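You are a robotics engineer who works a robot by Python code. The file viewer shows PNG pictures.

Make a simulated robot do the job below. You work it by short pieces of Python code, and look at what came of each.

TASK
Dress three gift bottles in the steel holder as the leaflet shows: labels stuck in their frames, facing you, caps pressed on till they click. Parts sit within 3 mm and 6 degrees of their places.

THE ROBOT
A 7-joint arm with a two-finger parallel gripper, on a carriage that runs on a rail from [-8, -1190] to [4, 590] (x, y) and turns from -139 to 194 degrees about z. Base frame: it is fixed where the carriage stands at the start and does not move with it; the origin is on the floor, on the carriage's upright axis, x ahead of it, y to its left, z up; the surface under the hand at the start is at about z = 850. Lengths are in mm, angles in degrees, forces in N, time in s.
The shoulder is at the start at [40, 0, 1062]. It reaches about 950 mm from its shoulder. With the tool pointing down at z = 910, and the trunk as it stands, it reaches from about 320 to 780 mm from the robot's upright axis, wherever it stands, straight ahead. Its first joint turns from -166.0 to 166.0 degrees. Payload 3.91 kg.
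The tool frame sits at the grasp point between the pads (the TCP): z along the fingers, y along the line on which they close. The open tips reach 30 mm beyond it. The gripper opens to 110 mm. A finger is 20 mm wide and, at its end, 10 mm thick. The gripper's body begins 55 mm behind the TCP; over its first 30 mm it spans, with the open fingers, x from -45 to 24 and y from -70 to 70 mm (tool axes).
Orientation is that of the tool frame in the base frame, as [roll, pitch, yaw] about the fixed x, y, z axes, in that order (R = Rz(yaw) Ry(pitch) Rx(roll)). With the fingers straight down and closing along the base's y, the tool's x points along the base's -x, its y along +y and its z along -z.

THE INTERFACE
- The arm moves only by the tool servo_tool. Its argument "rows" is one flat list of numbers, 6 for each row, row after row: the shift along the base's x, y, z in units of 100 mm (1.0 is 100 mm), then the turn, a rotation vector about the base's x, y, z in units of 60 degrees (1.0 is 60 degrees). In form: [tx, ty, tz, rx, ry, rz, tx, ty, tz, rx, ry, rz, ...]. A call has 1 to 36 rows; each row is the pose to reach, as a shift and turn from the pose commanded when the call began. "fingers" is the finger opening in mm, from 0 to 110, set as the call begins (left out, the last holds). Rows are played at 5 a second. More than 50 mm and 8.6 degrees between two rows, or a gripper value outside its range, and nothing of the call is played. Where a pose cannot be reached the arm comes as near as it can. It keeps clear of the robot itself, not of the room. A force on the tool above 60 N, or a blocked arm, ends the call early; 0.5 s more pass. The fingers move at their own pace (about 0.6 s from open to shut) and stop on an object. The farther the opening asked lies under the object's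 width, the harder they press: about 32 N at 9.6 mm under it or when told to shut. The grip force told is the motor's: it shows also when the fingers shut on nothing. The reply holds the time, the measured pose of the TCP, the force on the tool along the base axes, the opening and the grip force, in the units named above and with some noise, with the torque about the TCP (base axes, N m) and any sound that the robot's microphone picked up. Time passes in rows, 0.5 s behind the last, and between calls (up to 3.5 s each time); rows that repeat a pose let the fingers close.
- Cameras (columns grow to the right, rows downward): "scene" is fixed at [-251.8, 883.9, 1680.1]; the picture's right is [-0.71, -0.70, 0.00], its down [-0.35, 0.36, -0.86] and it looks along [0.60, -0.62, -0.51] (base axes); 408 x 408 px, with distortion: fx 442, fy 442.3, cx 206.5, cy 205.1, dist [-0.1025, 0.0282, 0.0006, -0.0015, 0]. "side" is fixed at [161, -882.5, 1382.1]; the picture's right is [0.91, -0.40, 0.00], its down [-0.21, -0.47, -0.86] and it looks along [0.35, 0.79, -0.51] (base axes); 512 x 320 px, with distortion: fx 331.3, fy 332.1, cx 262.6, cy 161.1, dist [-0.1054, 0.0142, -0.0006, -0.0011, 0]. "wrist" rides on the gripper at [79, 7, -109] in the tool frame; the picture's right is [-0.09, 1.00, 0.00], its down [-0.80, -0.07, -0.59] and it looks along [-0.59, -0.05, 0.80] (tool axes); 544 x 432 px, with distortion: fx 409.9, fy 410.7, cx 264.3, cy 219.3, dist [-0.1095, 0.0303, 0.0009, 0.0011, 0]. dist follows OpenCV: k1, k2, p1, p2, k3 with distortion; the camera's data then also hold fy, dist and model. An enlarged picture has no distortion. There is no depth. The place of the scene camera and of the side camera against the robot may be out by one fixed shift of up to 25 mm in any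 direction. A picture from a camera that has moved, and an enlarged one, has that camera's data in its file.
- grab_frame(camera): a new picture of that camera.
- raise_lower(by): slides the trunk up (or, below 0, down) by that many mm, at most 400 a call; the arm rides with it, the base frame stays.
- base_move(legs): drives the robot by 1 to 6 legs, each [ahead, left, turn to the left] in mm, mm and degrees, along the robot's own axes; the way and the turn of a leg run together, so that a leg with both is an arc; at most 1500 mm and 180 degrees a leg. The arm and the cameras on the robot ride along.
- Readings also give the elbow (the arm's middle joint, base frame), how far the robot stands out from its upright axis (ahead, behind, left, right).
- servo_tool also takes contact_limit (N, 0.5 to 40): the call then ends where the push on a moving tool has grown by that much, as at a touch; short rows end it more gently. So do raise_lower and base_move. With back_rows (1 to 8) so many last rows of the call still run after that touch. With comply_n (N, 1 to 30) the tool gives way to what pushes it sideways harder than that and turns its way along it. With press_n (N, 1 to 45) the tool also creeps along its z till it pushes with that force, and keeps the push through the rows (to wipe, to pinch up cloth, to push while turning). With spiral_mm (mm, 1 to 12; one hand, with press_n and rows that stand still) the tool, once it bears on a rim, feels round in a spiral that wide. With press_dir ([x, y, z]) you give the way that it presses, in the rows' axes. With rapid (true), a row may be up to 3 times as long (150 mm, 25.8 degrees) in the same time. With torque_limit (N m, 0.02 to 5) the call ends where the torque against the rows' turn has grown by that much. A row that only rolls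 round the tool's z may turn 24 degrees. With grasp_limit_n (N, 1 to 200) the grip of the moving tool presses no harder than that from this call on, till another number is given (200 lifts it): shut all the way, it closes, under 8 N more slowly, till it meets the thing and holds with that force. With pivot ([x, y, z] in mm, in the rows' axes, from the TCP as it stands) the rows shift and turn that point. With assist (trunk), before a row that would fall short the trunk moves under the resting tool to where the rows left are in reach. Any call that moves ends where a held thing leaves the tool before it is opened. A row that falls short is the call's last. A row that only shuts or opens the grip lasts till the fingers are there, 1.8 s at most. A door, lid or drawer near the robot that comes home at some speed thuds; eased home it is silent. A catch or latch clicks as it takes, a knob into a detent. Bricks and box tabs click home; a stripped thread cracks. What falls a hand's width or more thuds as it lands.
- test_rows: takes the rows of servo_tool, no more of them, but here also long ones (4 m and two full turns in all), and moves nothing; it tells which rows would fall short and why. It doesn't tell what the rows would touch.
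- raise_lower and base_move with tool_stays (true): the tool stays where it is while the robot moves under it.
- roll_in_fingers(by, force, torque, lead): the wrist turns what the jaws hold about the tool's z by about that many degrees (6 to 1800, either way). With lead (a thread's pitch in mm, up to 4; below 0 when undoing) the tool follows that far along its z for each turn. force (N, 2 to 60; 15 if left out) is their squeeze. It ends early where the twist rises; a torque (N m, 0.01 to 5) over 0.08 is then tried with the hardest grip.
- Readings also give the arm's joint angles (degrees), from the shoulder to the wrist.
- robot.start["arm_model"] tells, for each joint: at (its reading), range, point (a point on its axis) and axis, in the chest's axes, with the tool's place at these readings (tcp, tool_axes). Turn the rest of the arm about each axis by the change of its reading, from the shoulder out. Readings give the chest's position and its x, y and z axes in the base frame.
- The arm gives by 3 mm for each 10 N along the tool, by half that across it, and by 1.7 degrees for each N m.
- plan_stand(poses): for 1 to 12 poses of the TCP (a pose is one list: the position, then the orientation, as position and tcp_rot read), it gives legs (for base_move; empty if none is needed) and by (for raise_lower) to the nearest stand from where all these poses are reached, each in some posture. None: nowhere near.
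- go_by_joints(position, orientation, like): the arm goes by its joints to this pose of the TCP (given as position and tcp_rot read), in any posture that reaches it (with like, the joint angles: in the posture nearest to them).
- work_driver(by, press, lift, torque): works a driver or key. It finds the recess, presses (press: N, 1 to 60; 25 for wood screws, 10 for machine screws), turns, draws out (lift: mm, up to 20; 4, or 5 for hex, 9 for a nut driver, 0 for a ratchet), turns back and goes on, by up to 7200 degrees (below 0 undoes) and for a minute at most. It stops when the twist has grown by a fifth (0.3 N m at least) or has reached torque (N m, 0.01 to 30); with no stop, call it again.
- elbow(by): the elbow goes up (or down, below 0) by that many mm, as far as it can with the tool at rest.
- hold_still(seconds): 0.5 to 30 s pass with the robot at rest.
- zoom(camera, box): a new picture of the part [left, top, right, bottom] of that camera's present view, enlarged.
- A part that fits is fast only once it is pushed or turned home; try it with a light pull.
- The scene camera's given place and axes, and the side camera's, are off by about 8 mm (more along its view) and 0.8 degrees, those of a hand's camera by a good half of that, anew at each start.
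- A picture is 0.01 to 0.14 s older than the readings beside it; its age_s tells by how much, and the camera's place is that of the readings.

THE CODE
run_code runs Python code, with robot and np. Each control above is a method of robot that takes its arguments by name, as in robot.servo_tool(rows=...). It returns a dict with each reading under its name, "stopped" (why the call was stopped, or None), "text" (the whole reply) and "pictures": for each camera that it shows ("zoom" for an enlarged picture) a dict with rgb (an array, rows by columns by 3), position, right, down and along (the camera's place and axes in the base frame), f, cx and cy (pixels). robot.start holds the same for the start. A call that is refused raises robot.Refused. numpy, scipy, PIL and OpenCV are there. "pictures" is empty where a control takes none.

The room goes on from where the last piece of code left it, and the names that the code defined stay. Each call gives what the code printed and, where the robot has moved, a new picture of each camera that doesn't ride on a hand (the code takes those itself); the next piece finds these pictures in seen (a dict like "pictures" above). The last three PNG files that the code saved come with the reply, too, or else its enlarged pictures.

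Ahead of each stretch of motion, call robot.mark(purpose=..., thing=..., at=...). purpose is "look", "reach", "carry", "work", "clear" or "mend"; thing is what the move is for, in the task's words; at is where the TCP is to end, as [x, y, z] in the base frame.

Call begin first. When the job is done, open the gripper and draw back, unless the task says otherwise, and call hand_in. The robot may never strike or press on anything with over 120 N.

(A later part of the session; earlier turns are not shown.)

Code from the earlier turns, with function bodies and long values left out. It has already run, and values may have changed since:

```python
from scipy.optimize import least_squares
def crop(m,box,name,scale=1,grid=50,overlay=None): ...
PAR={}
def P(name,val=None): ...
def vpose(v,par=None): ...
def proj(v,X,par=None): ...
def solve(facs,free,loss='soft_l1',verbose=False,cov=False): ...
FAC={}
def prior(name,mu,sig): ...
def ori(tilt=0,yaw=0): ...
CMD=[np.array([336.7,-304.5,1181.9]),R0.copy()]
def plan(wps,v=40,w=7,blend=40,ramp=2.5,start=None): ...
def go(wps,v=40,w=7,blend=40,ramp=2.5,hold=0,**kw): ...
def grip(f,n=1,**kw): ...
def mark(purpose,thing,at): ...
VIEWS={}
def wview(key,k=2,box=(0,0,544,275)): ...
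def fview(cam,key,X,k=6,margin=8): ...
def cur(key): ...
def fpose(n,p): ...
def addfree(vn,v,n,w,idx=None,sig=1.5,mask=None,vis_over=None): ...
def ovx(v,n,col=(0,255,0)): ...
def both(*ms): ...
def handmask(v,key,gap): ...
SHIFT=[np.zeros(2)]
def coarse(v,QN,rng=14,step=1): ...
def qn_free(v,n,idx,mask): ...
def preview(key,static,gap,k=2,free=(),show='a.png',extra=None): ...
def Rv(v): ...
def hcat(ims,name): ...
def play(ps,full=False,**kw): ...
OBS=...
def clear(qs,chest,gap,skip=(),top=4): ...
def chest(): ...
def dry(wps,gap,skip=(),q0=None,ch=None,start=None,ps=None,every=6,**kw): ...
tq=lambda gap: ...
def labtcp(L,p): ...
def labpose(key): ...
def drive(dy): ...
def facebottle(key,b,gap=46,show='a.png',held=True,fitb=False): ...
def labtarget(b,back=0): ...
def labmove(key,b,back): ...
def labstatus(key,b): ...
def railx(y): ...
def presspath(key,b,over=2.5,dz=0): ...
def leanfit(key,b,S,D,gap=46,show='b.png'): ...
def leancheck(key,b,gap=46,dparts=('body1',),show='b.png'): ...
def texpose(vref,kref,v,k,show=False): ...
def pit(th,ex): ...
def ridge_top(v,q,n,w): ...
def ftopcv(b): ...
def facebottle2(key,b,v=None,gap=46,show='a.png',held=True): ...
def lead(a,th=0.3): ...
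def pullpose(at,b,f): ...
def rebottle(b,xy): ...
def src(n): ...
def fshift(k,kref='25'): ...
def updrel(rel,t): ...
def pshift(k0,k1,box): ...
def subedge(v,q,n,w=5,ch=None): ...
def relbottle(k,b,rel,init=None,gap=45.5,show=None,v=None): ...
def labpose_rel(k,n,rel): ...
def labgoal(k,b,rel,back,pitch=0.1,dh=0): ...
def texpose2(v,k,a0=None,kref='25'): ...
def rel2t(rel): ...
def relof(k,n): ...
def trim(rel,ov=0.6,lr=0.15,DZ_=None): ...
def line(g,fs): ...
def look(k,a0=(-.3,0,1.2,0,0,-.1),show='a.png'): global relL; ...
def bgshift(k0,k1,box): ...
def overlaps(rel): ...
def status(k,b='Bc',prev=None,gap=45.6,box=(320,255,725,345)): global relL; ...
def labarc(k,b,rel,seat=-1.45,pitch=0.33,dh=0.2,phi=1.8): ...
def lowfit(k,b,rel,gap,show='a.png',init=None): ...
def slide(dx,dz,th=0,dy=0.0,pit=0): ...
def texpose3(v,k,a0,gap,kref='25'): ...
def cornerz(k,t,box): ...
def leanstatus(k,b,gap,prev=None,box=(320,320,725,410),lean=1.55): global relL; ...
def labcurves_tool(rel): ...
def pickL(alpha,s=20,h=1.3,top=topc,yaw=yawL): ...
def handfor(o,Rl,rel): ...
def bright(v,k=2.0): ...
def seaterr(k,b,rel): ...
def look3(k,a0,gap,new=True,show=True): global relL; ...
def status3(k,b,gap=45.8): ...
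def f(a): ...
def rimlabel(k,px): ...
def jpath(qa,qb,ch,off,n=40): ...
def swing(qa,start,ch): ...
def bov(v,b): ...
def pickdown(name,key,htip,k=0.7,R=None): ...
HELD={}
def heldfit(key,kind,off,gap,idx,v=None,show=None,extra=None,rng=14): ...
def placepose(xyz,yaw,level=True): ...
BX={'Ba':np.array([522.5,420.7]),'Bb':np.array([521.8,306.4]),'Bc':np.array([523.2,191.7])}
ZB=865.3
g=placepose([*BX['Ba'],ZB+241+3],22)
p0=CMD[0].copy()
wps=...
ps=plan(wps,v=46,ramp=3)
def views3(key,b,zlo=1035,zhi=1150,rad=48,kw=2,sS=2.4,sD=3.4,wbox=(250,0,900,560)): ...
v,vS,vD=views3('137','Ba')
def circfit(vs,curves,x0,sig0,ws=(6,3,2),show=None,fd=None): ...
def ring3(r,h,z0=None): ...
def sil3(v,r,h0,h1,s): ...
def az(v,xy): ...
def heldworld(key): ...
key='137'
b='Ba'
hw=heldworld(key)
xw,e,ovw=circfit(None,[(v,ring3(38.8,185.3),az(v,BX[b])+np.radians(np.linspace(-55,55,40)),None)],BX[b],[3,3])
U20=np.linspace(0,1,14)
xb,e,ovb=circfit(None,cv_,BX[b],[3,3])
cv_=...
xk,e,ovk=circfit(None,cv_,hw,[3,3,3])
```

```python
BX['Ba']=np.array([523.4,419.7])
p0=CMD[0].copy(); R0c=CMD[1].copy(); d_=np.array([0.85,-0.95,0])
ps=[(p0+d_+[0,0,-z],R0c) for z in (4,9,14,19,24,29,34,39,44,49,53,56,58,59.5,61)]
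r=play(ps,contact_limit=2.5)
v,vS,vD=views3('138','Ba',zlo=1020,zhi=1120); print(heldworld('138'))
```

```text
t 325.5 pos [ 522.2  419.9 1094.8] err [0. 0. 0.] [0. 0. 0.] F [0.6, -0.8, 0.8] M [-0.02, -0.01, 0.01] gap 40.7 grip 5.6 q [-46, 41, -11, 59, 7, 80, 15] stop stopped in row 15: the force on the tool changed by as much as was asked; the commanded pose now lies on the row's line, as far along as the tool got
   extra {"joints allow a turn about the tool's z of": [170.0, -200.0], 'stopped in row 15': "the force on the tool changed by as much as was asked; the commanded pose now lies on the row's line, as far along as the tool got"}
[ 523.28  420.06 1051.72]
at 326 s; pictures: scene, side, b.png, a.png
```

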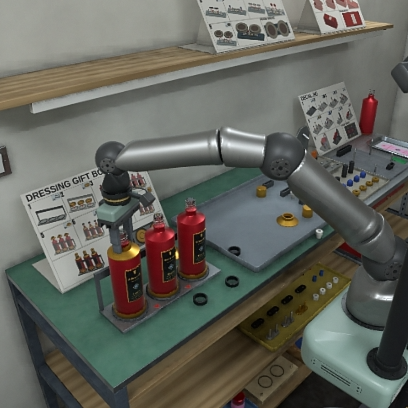

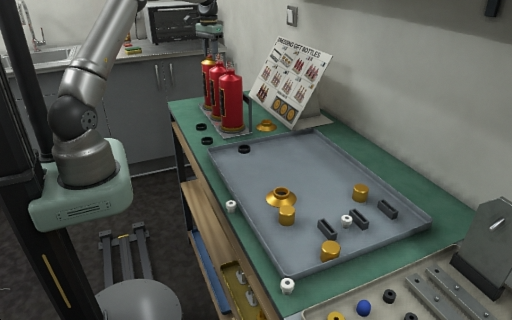

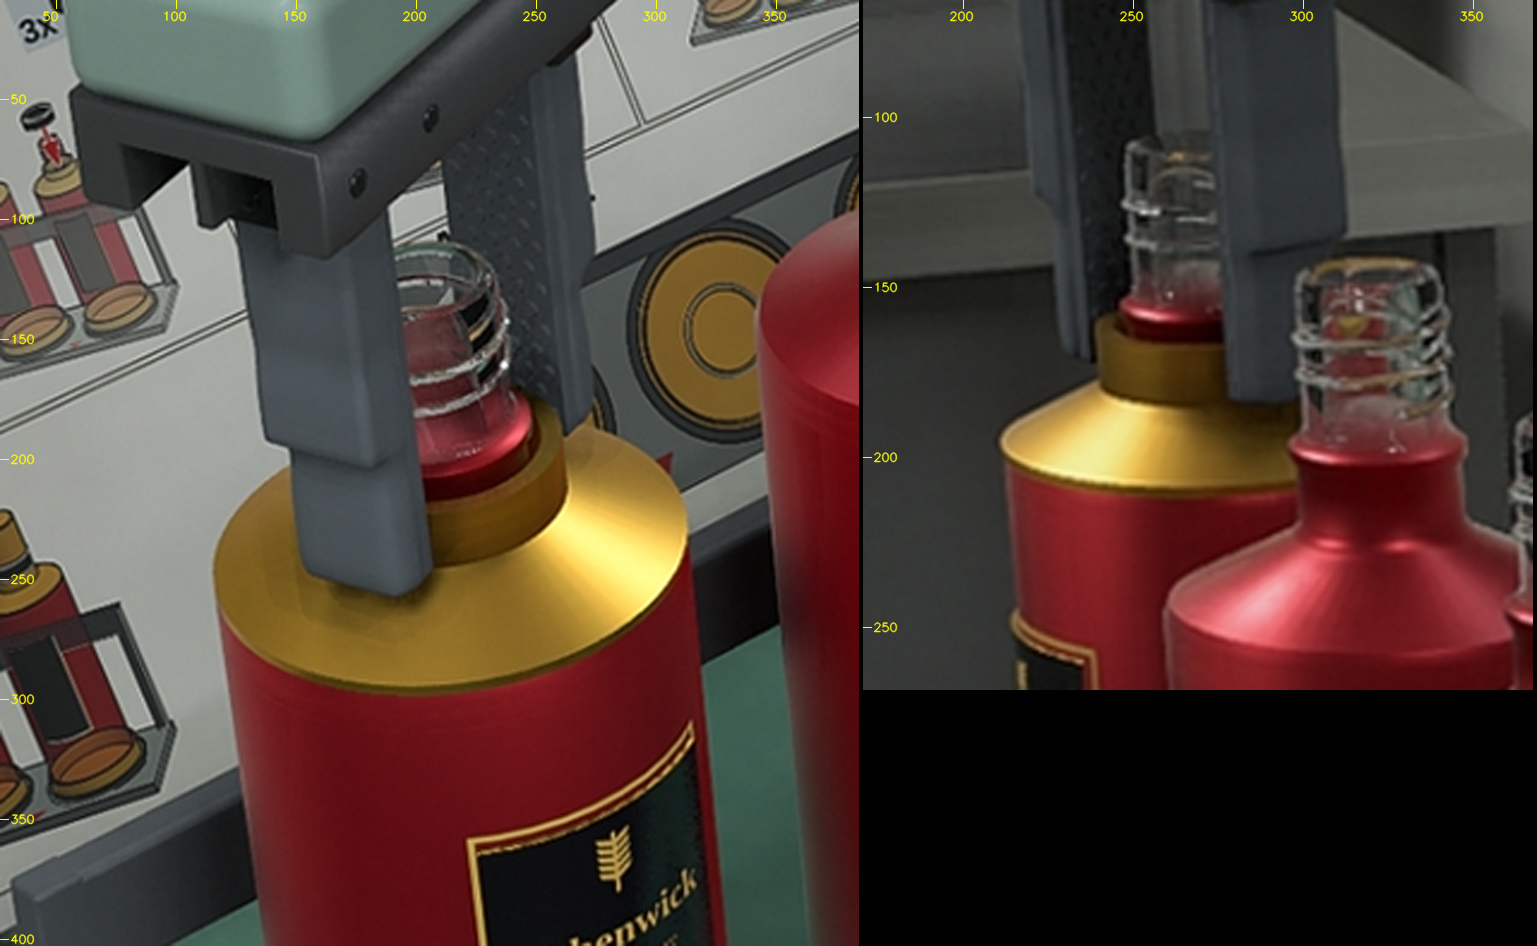

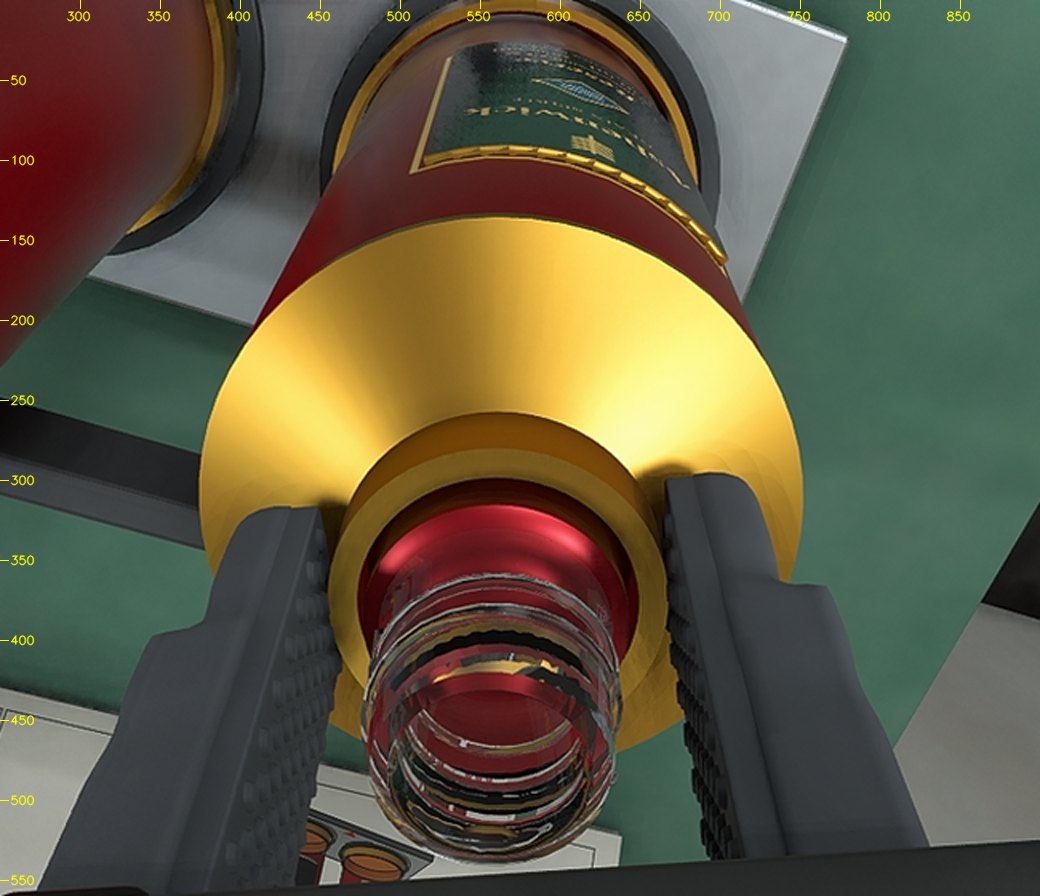

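```python
def leave(open_,up,wps,v=46,**kw):
    p0=CMD[0].copy(); R0c=CMD[1].copy()
    ps=[(p0,R0c)]+plan([(p0+[0,0,up],R0c,14)]+wps,v=v,ramp=3,**kw)
    return ps
tgt=(np.array([*PAR['K2'],927.]),ori(0,-20))
ps=leave(52,72,[(np.array([462,250,1165.]),ori(0,12),60),(np.array([455,20,1110.]),ori(0,-5),70),(tgt[0]+[0,0,35],tgt[1],30),tgt])
qs=dry(None,52,ps=ps,every=5); print(clear(qs[4:],chest(),52))
mark('reach','gold collar',tgt[0]+[0,0,-30])
r=play(ps,fingers=52.0)
v=preview('139',{'K2':[0,1,2,3]},52)
```

```text
rows 22 maxerr 0.0 max dq [ 5.  8.  3. 14.  3.  6.  5.] margin 23.5
    [-47  41 -11  59   7  81  15] [ 237  200 1321]
    [-45  26 -14  73   6  82  15] [ 187  137 1386]
    [-35   7 -23 105   3  69  10] [ 116   38 1433]
    [-16  16 -34 110  11  57 -11] [ 175   18 1417]
    [  6  37 -32 101  24  50 -28] [ 289  -43 1346]
    [  6  37 -31 101  25  49 -29] [ 292  -44 1343]
  clear [('Ba', (7, 0, 'hand')), ('K2', (20, 21, 'hand')), ('Bb', (30, 5, 'hand')), ('C1', (35, 21, 'hand'))]
[('K2', (20, 17, 'hand')), ('Bb', (30, 1, 'hand')), ('Ba', (32, 0, 'hand')), ('C1', (35, 17, 'hand'))]
t 330.8 pos [ 500.  -253.1  925.9] err [ 1.87  0.69 -1.1 ] [ 0.28 -0.1   0.4 ] F [0.1, -0.6, -0.1] M [0.01, -0.01, 0.05] gap 51.7 grip 0.0 q [8, 37, -30, 101, 24, 48, -28] stop None
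   extra {"joints allow a turn about the tool's z of": [230.0, -210.0]}
shift [-2.  1.] vis-read [-0.78 -0.05 -0.11] vis-cmd [ 1.09  0.64 -1.21]
at 331 s; pictures: scene, side, a.png
```

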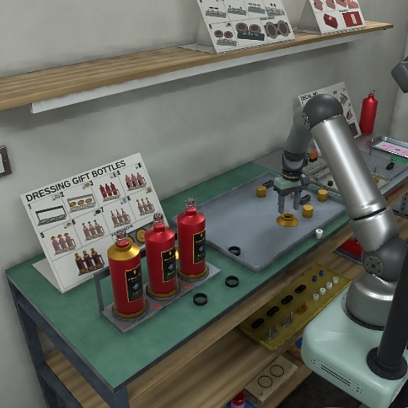

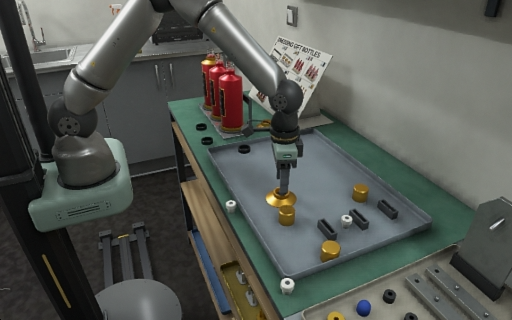

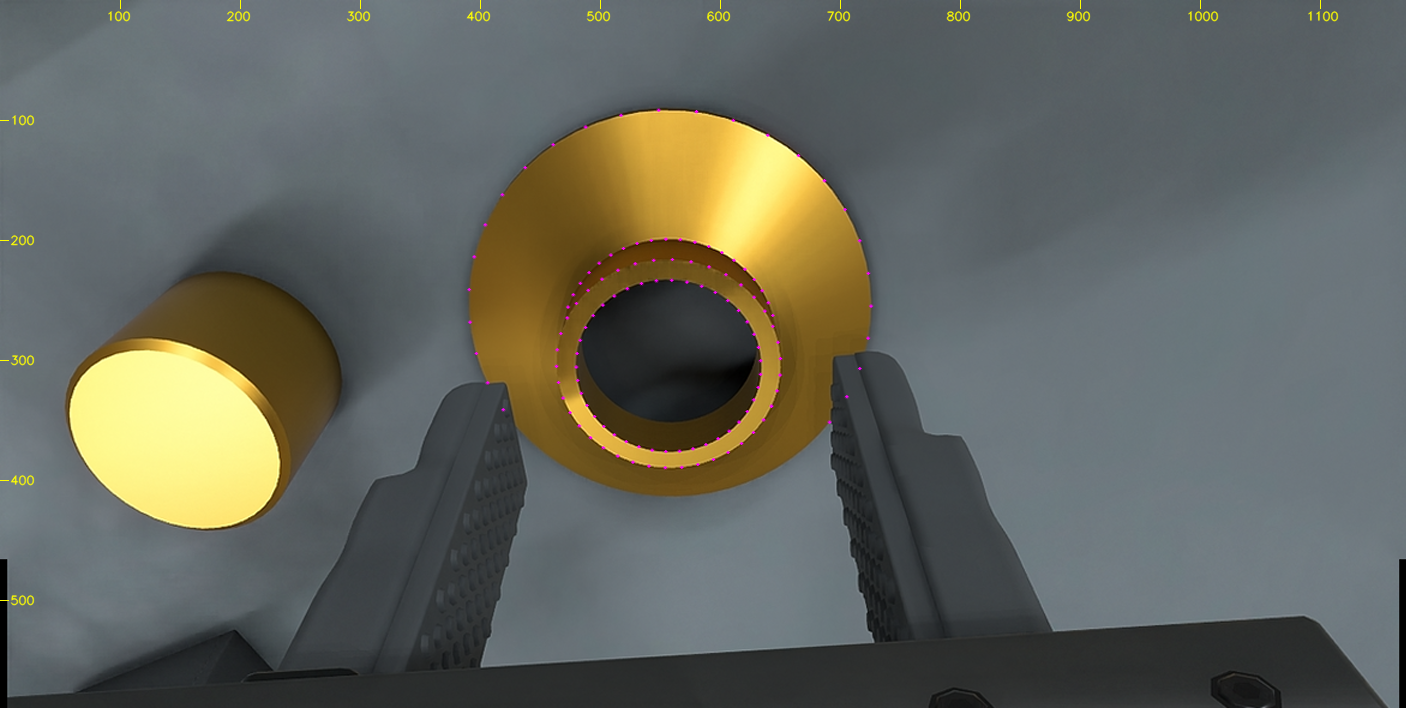

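```python
g=pickdown('K2','139',13.0)
r=go([g],v=14,ramp=1.5)
r=grip(37,2,grasp_limit_n=6)
n=heldfit('140','K',[0,0,43],41,[0,1,2,3])
assert 40<r['finger_gap']<41.6 and abs(HELD['o'][0])<3 and np.abs(HELD['ax'][:2]).max()<0.03
OBS.pop('K2',None)
g=placepose([*BX['Bb'],ZB+241+3],16); p0=CMD[0].copy()
wps=[(p0+[0,0,45],CMD[1],25),(np.array([455,20,1165.]),ori(0,0),70),(np.array([490,215,1186.]),ori(0,12),50),(g[0]+[0,0,26],g[1],18),g]
ps=plan(wps,v=46,ramp=3); qs=dry(None,41,ps=ps,every=20)
print([np.round(p+R@HELD['o']).tolist() for p,R in ps][6:])
mark('carry','gold collar',g[0]+[0,0,-58])
r=play(ps)
def alignK(key,b,neck=True):
    v,vS,vD=views3(key,b); hw=heldworld(key); print('held by hand pose',hw)
    xw,e,ovw=circfit(None,[(v,ring3(38.8,185.3),az(v,BX[b])+np.radians(np.linspace(-55,55,40)),None)],BX[b],[3,3]); print('wrist: bottle',xw,round(e,2),'held-bottle',hw[:2]-xw)
    cv_=[(vv,sil3(vv,14.44,200,207,s),U20,None) for vv in (vS,vD) for s in(-1,1)]
    xb,e,ovb=circfit(None,cv_,BX[b],[3,3]); print('fixed: neck',xb,round(e,2))
    cv_=[(vv,ring3(39.97,0.6,0),az(vv,BX[b])+np.radians(np.r_[np.linspace(-100,-70,10),np.linspace(70,100,10)]),None) for vv in (vS,vD)]+[(vv,ring3(39.8,0.0,0),az(vv,BX[b])+np.radians(np.linspace(-60,60,20)),None) for vv in (vS,vD)]
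    xk,e,ovk=circfit(None,cv_,hw,[3,3,3]); print('fixed: collar',xk,round(e,2),'held-bottle',xk[:2]-xb)
    return hw,xw,xk[:2]-xb
hw,xw,dfix=alignK('141','Bb')
```

```text
t 332.5 pos [ 498.9 -254.7  896.8] err [ 1.53 -0.46 -1.37] [ 0.28 -0.1   0.4 ] F [-0.1, -0.1, 0.0] M [0.04, -0.01, -0.01] gap 51.7 grip 0.2 q [8, 40, -30, 102, 27, 46, -31] stop None
   extra {"joints allow a turn about the tool's z of": [230.0, -210.0]}
t 334.3 pos [ 498.9 -254.7  896.7] err [ 1.53 -0.46 -1.47] [ 0.28 -0.1   0.4 ] F [-0.4, 0.3, 0.5] M [0.0, 0.03, -0.01] gap 39.8 grip 6.2 q [8, 40, -30, 102, 27, 46, -31] stop None
   extra {'mean force': [-0.25, -0.02, 0.13], "joints allow a turn about the tool's z of": [230.0, -210.0]}
Kh140 in tool [ 0.44 -0.12 43.05] tilt in tool (deg) [0.23 0.25] world [ 497.65 -254.53  854.41   -0.09   -0.21]
Traceback (most recent call last):
  File "code241", line 5, in <module>
    assert 40<r['finger_gap']<41.6 and abs(HELD['o'][0])<3 and np.abs(HELD['ax'][:2]).max()<0.03
           ^^^^^^^^^^^^^^^^^^^^^^^^^^^^^^^^^^^^^^^^^^^^^^^^^^^^^^^^^^^^^^^^^^^^^^^^^^^^^^^^^^^^^
AssertionError
at 334 s; pictures: scene, side, 1636_zoom.png, 1637_zoom.png, 1638_zoom.png
```

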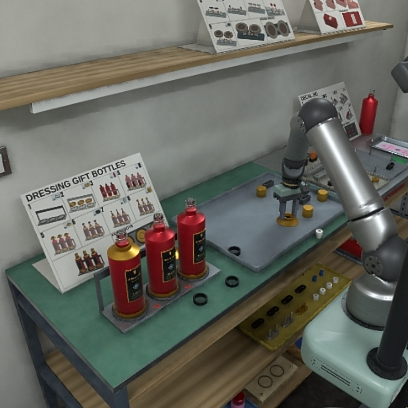

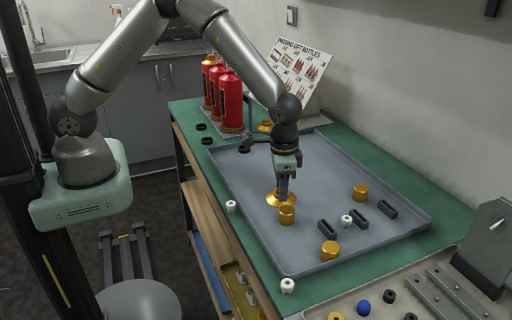

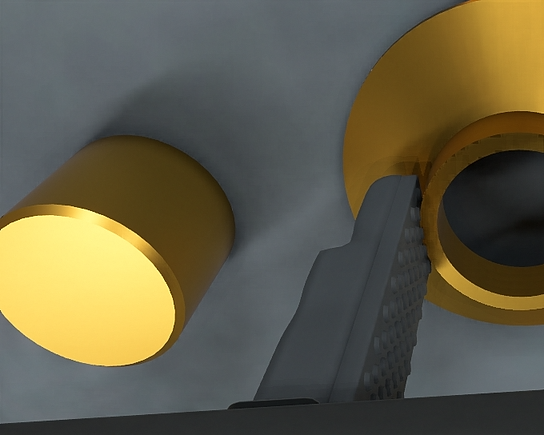

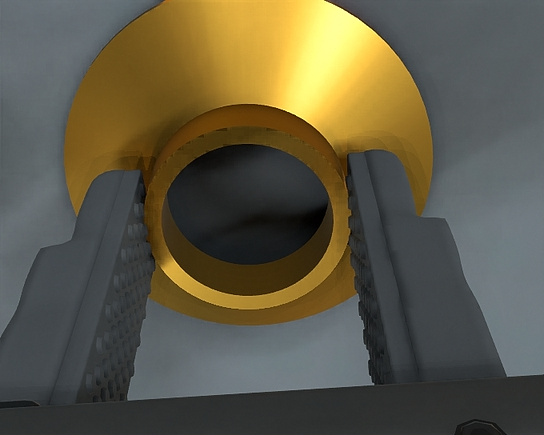

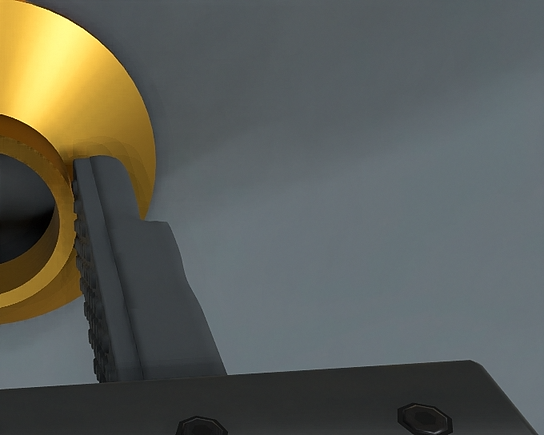

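```python
OBS.pop('K2',None)
g=placepose([*BX['Bb'],ZB+241+3],16); p0=CMD[0].copy()
wps=[(p0+[0,0,45],CMD[1],25),(np.array([455,20,1165.]),ori(0,0),70),(np.array([490,215,1186.]),ori(0,12),50),(g[0]+[0,0,26],g[1],18),g]
ps=plan(wps,v=46,ramp=3); qs=dry(None,41,ps=ps,every=20)
path=np.array([p+R@HELD['o'] for p,R in ps]); print(np.round(path[6:]).tolist())
def partclear(path,rad,skip=None,top=1107):
    P_=np.vstack([np.linspace(a,b,8) for a,b in zip(path[:-1],path[1:])]); out={}
    for b,xy in BX.items():
        if b==skip: continue
        d=np.linalg.norm(P_[:,:2]-xy,axis=1)-rad
        dn=np.hypot(np.maximum(d-21,0),np.maximum(P_[:,2]-top,0)); db=np.hypot(np.maximum(d-42,0),np.maximum(P_[:,2]-1063,0)); out[b]=round(float(np.minimum(dn,db).min()),1)
    return out
pc=partclear(path,40,'Bb'); print(pc); assert min(pc.values())>12
mark('carry','gold collar',g[0]+[0,0,-58])
r=play(ps)
def alignK(key,b,neck=True):
    v,vS,vD=views3(key,b); hw=heldworld(key); print('held by hand pose',hw)
    xw,e,ovw=circfit(None,[(v,ring3(38.8,185.3),az(v,BX[b])+np.radians(np.linspace(-55,55,40)),None)],BX[b],[3,3]); print('wrist: bottle',xw,round(e,2),'held-bottle',hw[:2]-xw)
    cv_=[(vv,sil3(vv,14.44,200,207,s),U20,None) for vv in (vS,vD) for s in(-1,1)]
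    xb,e,ovb=circfit(None,cv_,BX[b],[3,3]); print('fixed: neck',xb,round(e,2))
    cv_=[(vv,ring3(39.97,0.6,0),az(vv,BX[b])+np.radians(np.r_[np.linspace(-100,-70,10),np.linspace(70,100,10)]),None) for vv in (vS,vD)]+[(vv,ring3(39.8,0.0,0),az(vv,BX[b])+np.radians(np.linspace(-60,60,20)),None) for vv in (vS,vD)]
    xk,e,ovk=circfit(None,cv_,hw,[3,3,3]); print('fixed: collar',xk,round(e,2),'held-bottle',xk[:2]-xb)
    return hw,xw,xk[:2]-xb
hw,xw,dfix=alignK('141','Bb')
```

```text
rows 19 maxerr 0.0 max dq [5. 5. 3. 7. 3. 4. 4.] margin 30.8
    [  7  39 -30 102  26  46 -30] [ 301  -48 1334]
    [-42  28 -16  72   8  81  11] [ 204  137 1378]
  clear [('Bb', (18, 18, 'hand')), ('bench', (21, 0, 'hand')), ('C1', (36, 0, 'hand')), ('Bc', (48, 14, 'hand'))]
[[473.0, -99.0, 1026.0], [468.0, -64.0, 1054.0], [462.0, -30.0, 1081.0], [460.0, 7.0, 1105.0], [461.0, 48.0, 1121.0], [467.0, 91.0, 1130.0], [475.0, 134.0, 1134.0], [483.0, 177.0, 1139.0], [493.0, 220.0, 1141.0], [506.0, 263.0, 1139.0], [519.0, 297.0, 1135.0], [522.0, 306.0, 1117.0], [522.0, 306.0, 1109.0]]
{'Ba': 52.4, 'Bc': 28.8}
t 338.4 pos [ 521.9  307.4 1153.4] err [-0.51  0.9   1.05] [ 0.07  0.3  -0.1 ] F [-0.9, 0.2, -0.2] M [0.0, -0.01, 0.03] gap 39.9 grip 6.4 q [-40, 28, -14, 72, 7, 81, 12] stop None
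   extra {"joints allow a turn about the tool's z of": [190.0, -200.0]}
held by hand pose [ 521.57  306.86 1109.47]
wrist: bottle [521.95 306.72] 0.08 held-bottle [-0.38  0.14]
fixed: neck [522.48 305.54] 0.22
fixed: collar [ 521.94  306.47 1111.38] 0.67 held-bottle [-0.55  0.93]
at 338 s; pictures: scene, side, b.png, a.png
```

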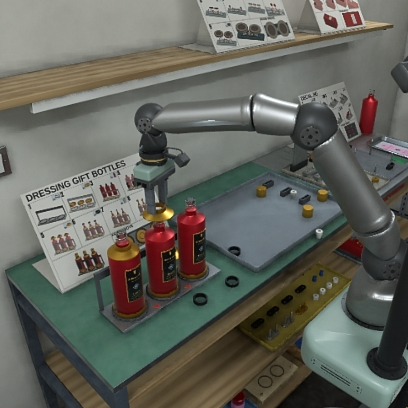

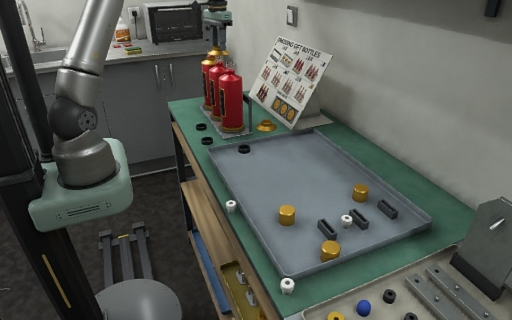

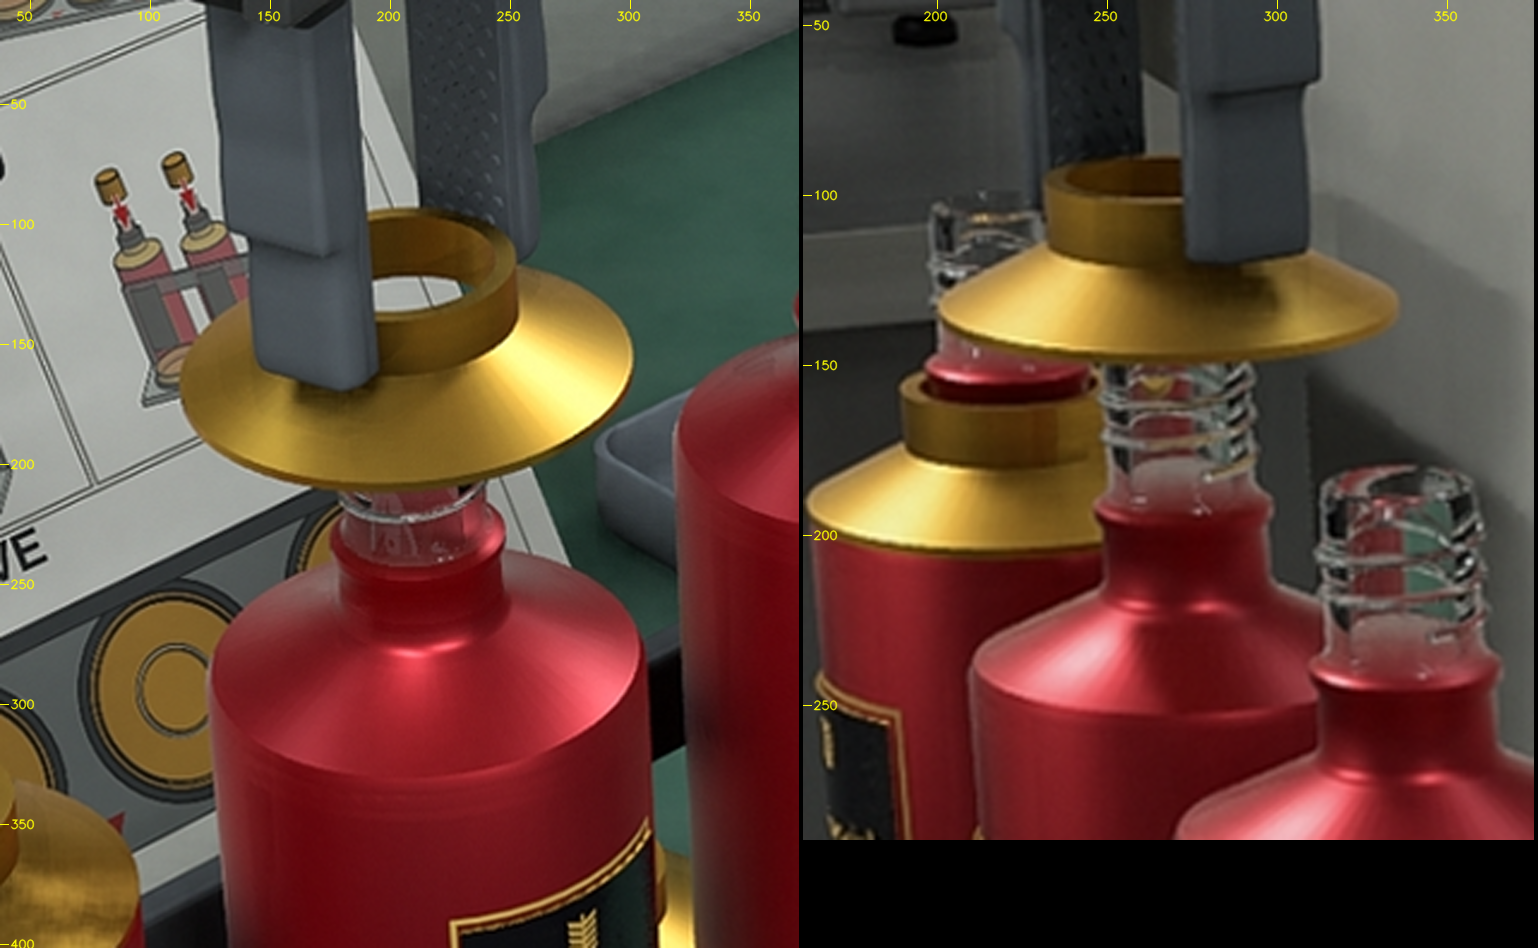

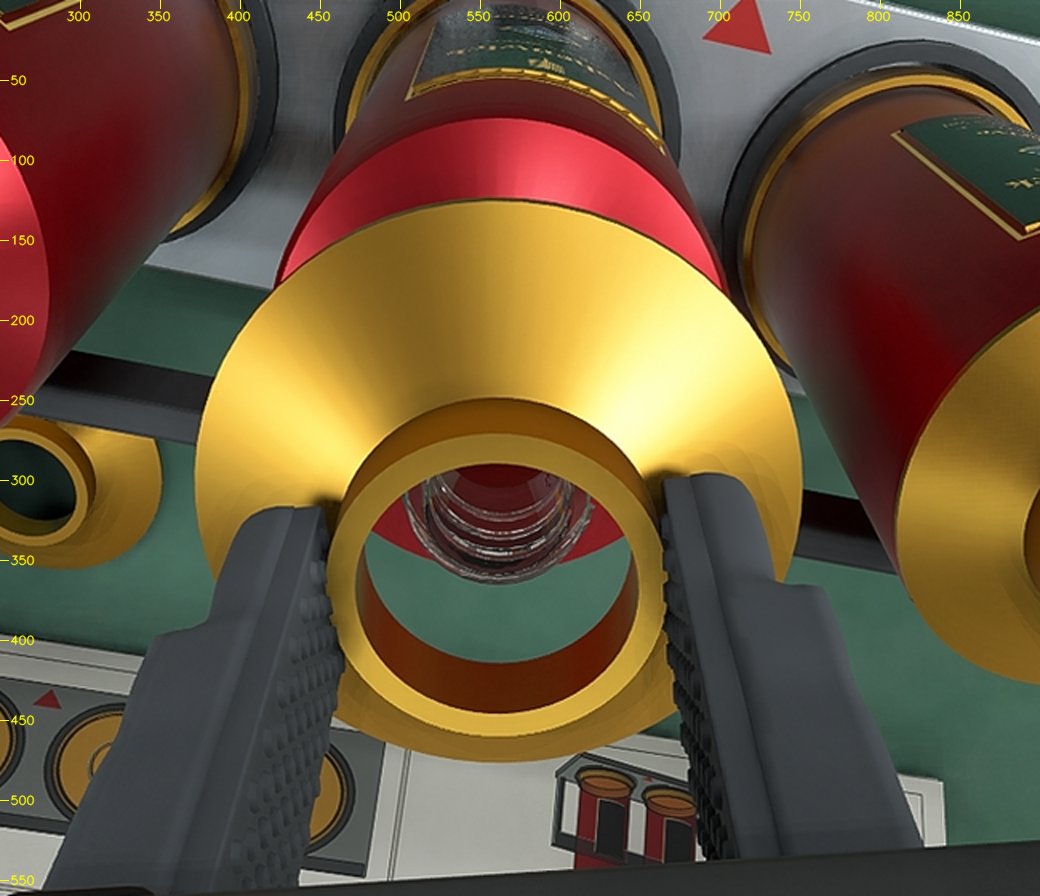

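```python
p0=CMD[0].copy(); R0c=CMD[1].copy(); d_=np.array([0.45,-0.4,0])
ps=[(p0+d_+[0,0,-z],R0c) for z in (4,12,22,32,42,50,55,57.5,58.3,58.3)]
r=play(ps)
v,vS,vD=views3('142','Bb',zlo=1020,zhi=1120); print(heldworld('142'))
# way to the third collar
tgt=(np.array([*PAR['K3'],923.]),ori(0,60))
ps=leave(52,72,[(np.array([600,235,1160.]),ori(0,35),40),(np.array([640,180,1075.]),ori(0,60),40),(tgt[0]+[0,0,40],tgt[1],30),tgt],v=40)
qs=dry(None,52,ps=ps,every=4); print(clear(qs[4:],chest(),52,top=7))
qs_=dry([(tgt[0]+[0,0,-30],tgt[1])],52,q0=qs[-1],start=tgt,skip=('K3',)); print(clear(qs_,chest(),52,top=7))
```

```text
t 340.6 pos [ 523.4  306.7 1093.6] err [ 0.54  0.6  -0.45] [0.09 0.21 0.4 ] F [-0.6, -0.1, -0.4] M [0.0, -0.02, 0.02] gap 39.9 grip 6.7 q [-40, 30, -13, 79, 7, 72, 11] stop None
   extra {"joints allow a turn about the tool's z of": [190.0, -200.0]}
[ 522.33  306.17 1050.82]
rows 16 maxerr 0.0 max dq [ 4.  2.  1.  4.  1.  5. 10.] margin 30.2
    [-41  29 -13  79   7  72  11] [ 211  139 1373]
    [-37  29 -13  68   7  84   4] [ 219  128 1373]
    [-24  36  -9  64   5  80 -32] [ 276  101 1344]
    [-19  44  -6  71   5  65 -47] [ 317   94 1307]
    [-19  48  -6  74   5  58 -48] [ 333   98 1285]
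  clear [('Bb', (6, 0, 'hand')), ('rail', (15, 15, 'hand')), ('K3', (20, 15, 'hand')), ('shelf', (24, 8, 'fore'))]
[('rail', (15, 11, 'hand')), ('K3', (20, 11, 'hand')), ('shelf', (24, 4, 'fore')), ('Bc', (27, 8, 'hand')), ('Bb', (28, 0, 'hand')), ('bench', (39, 11, 'hand')), ('postR', (40, 11, 'hand'))]
rows 3 maxerr 0.0 max dq [0. 1. 0. 0. 0. 2. 0.] margin 57.4
    [-19  49  -6  74   5  58 -48] [ 335   99 1283]
    [-19  51  -6  75   5  55 -48] [ 342  101 1273]
  clear [('bench', (9, 2, 'hand')), ('rail', (15, 0, 'hand')), ('Bc', (19, 2, 'fore')), ('postR', (21, 2, 'hand'))]
[('K3', (-4, 2, 'hand')), ('bench', (9, 2, 'hand')), ('rail', (15, 0, 'hand')), ('Bc', (19, 2, 'fore')), ('postR', (21, 2, 'hand')), ('holder', (39, 2, 'hand')), ('leaflet', (40, 2, 'hand'))]
at 341 s; pictures: scene, side, b.png, a.png
```

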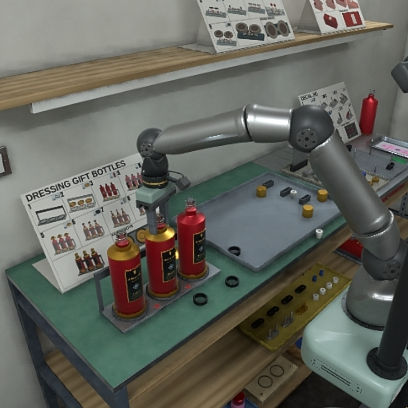

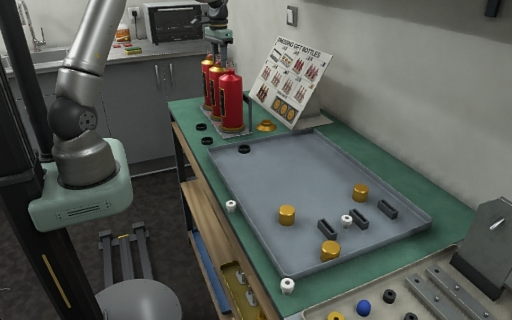

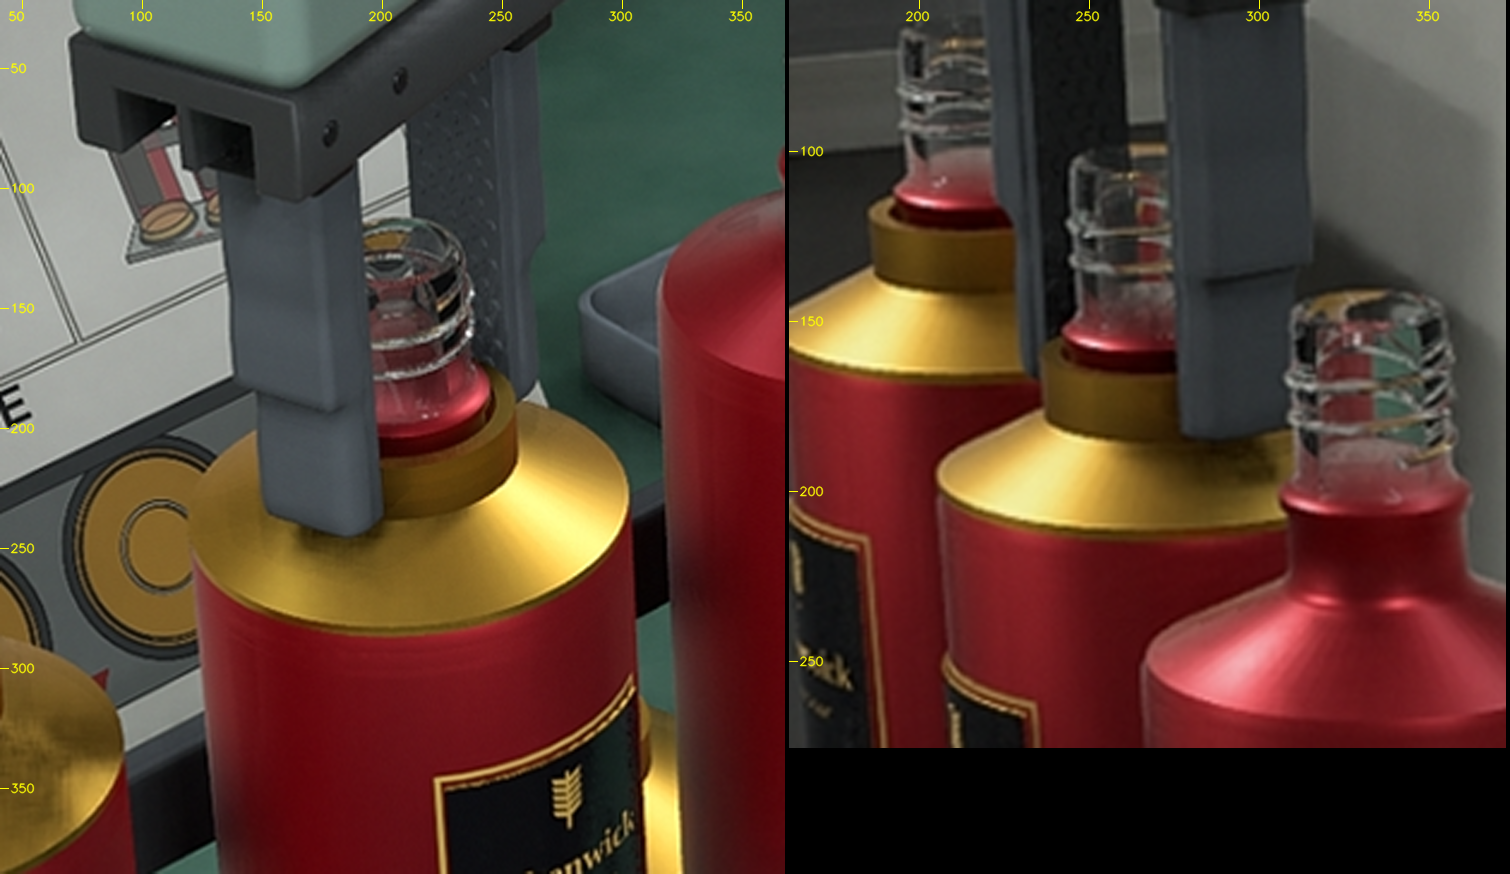

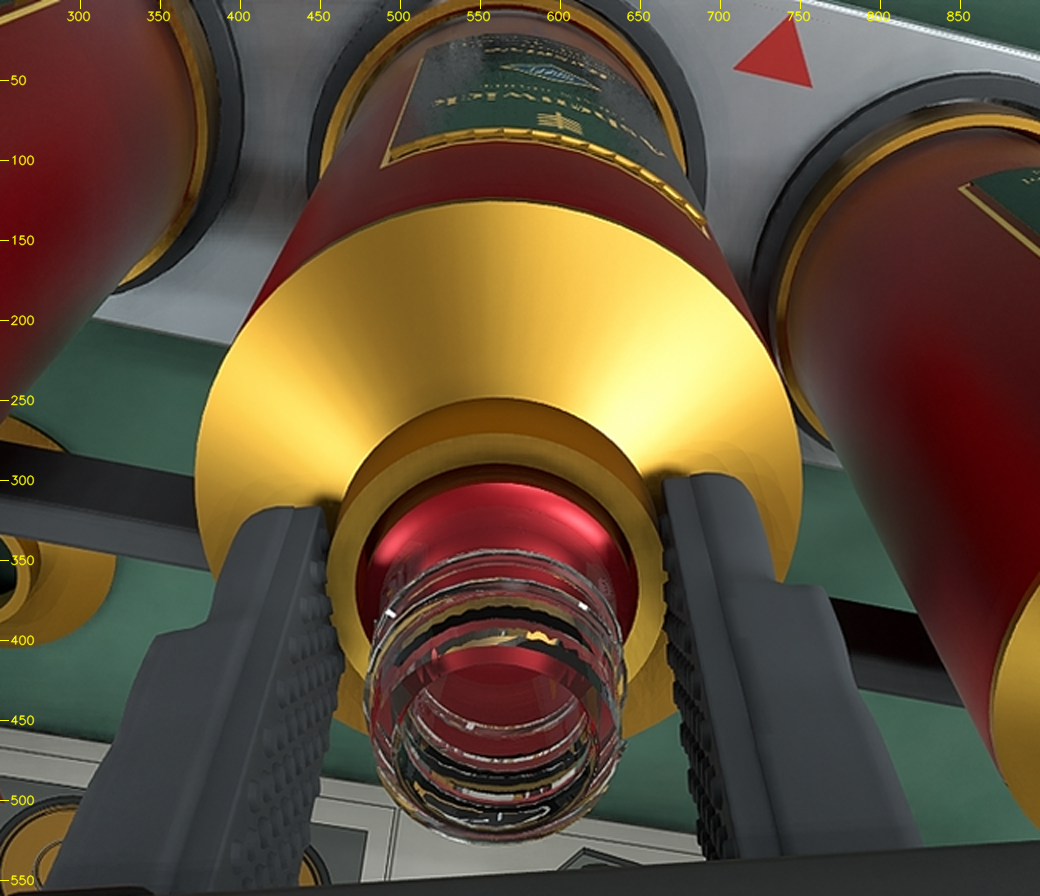

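```python
tgt=(np.array([*PAR['K3'],923.]),ori(0,70))
ps=leave(52,72,[(np.array([592,238,1160.]),ori(0,38),40),(np.array([636,180,1070.]),ori(0,70),40),(tgt[0]+[0,0,40],tgt[1],30),tgt],v=40)
qs=dry(None,52,ps=ps,every=20); cl=clear(qs[4:],chest(),52,top=7); print(cl)
qs_=dry([(tgt[0]+[0,0,-30],tgt[1])],52,q0=qs[-1],start=tgt,skip=('K3',))
assert cl[0][1][0]>=15
mark('reach','gold collar',tgt[0]+[0,0,-30])
r=play(ps,fingers=52.0)
v=preview('143',{'K3':[0,1,2,3]},52)
```

```text
rows 18 maxerr 0.0 max dq [3. 3. 1. 4. 1. 5. 9.] margin 30.5
    [-41  29 -13  79   7  72  11] [ 211  139 1373]
    [-18  48  -4  74   4  58 -57] [ 334   94 1286]
  clear [('Bb', (6, 0, 'hand')), ('rail', (14, 17, 'hand')), ('K3', (20, 17, 'hand')), ('Bc', (27, 14, 'hand'))]
[('rail', (14, 13, 'hand')), ('K3', (20, 13, 'hand')), ('Bb', (27, 1, 'hand')), ('Bc', (27, 10, 'hand')), ('shelf', (30, 5, 'fore')), ('postR', (33, 13, 'hand')), ('bench', (39, 13, 'hand'))]
rows 3 maxerr 0.0 max dq [0. 1. 0. 0. 0. 2. 0.] margin 57.4
    [-18  49  -4  74   4  58 -57] [ 336   95 1283]
    [-18  50  -4  75   4  55 -57] [ 343   97 1273]
  clear [('bench', (9, 2, 'hand')), ('rail', (14, 0, 'hand')), ('Bc', (19, 2, 'fore')), ('postR', (33, 2, 'hand'))]
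Traceback (most recent call last):
  File "code244", line 5, in <module>
    assert cl[0][1][0]>=15
           ^^^^^^^^^^^^^^^
AssertionError
at 341 s; pictures: none, as the robot has not moved
```

```python
c=cur('142'); Xb=np.array([[x,y,z] for x in(-25,25) for y in(-58.5,58.5) for z in np.arange(-55,-106,-5)])@c[1].T+c[0]
Xr=np.array([[x,y,z] for x in(566.5,579) for y in np.arange(128,200,6) for z in(987,)])
XX=np.vstack([Xb,Xr]); vS=fview('scene','142b',Xb,k=5); vD=fview('side','142b',np.vstack([Xr,[[620,128,900]]]),k=6)
hcat([crop(vS,[0,0,3000,3000],None,2,0,[(proj(vS,Xb),(255,0,0))]),crop(vD,[0,0,3000,3000],None,2,0,[(proj(vD,Xr),(255,0,0))])],'a.png')
print({k:PAR[k] for k in PAR if k.startswith('pt_r')}); print(OBS['rail'](np.array([[600,170,975.],[570,170,1000.]])))
```

```text
{'pt_rf_r': array([565.93, 128.44, 986.51]), 'pt_rb_r': array([574.  , 128.5 , 986.79]), 'pt_rl_r': array([566.2 , 137.92, 963.  ]), 'pt_rf_l': array([568.13, 483.59, 986.99]), 'pt_rb_l': array([576.14, 483.52, 986.98]), 'pt_rl_l': array([568.04, 474.36, 963.27])}
[24. 13.]
at 341 s; pictures: a.png
```

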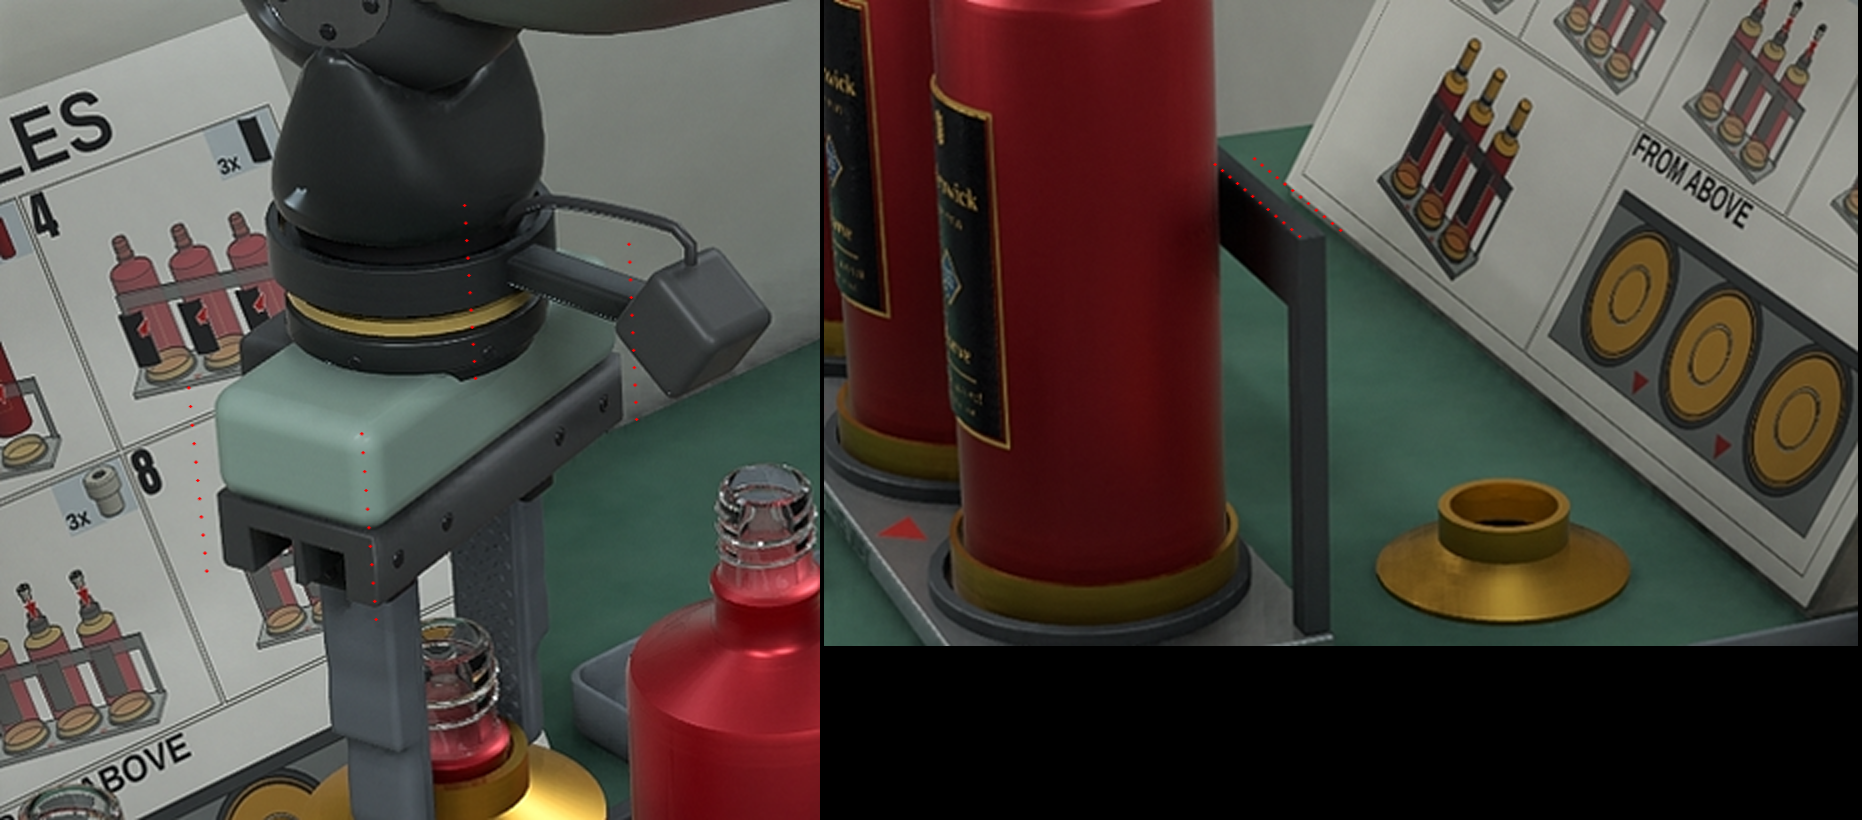

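```python
mark('reach','gold collar',tgt[0]+[0,0,-30])
r=play(ps,fingers=52.0)
v=preview('143',{'K3':[0,1,2,3]},52)
```

```text
t 344.9 pos [650.6 170.6 924.3] err [-0.36  0.4   1.3 ] [-0.35 -0.09  0.3 ] F [-0.3, -0.2, -0.2] M [0.02, -0.03, 0.02] gap 51.9 grip 0.1 q [-17, 48, -4, 74, 4, 58, -57] stop None
   extra {"joints allow a turn about the tool's z of": [260.0, -140.0]}
shift [-1.  1.] vis-read [ 0.38 -0.5  -1.19] vis-cmd [ 0.02 -0.1   0.11]
at 345 s; pictures: scene, side, a.png
```

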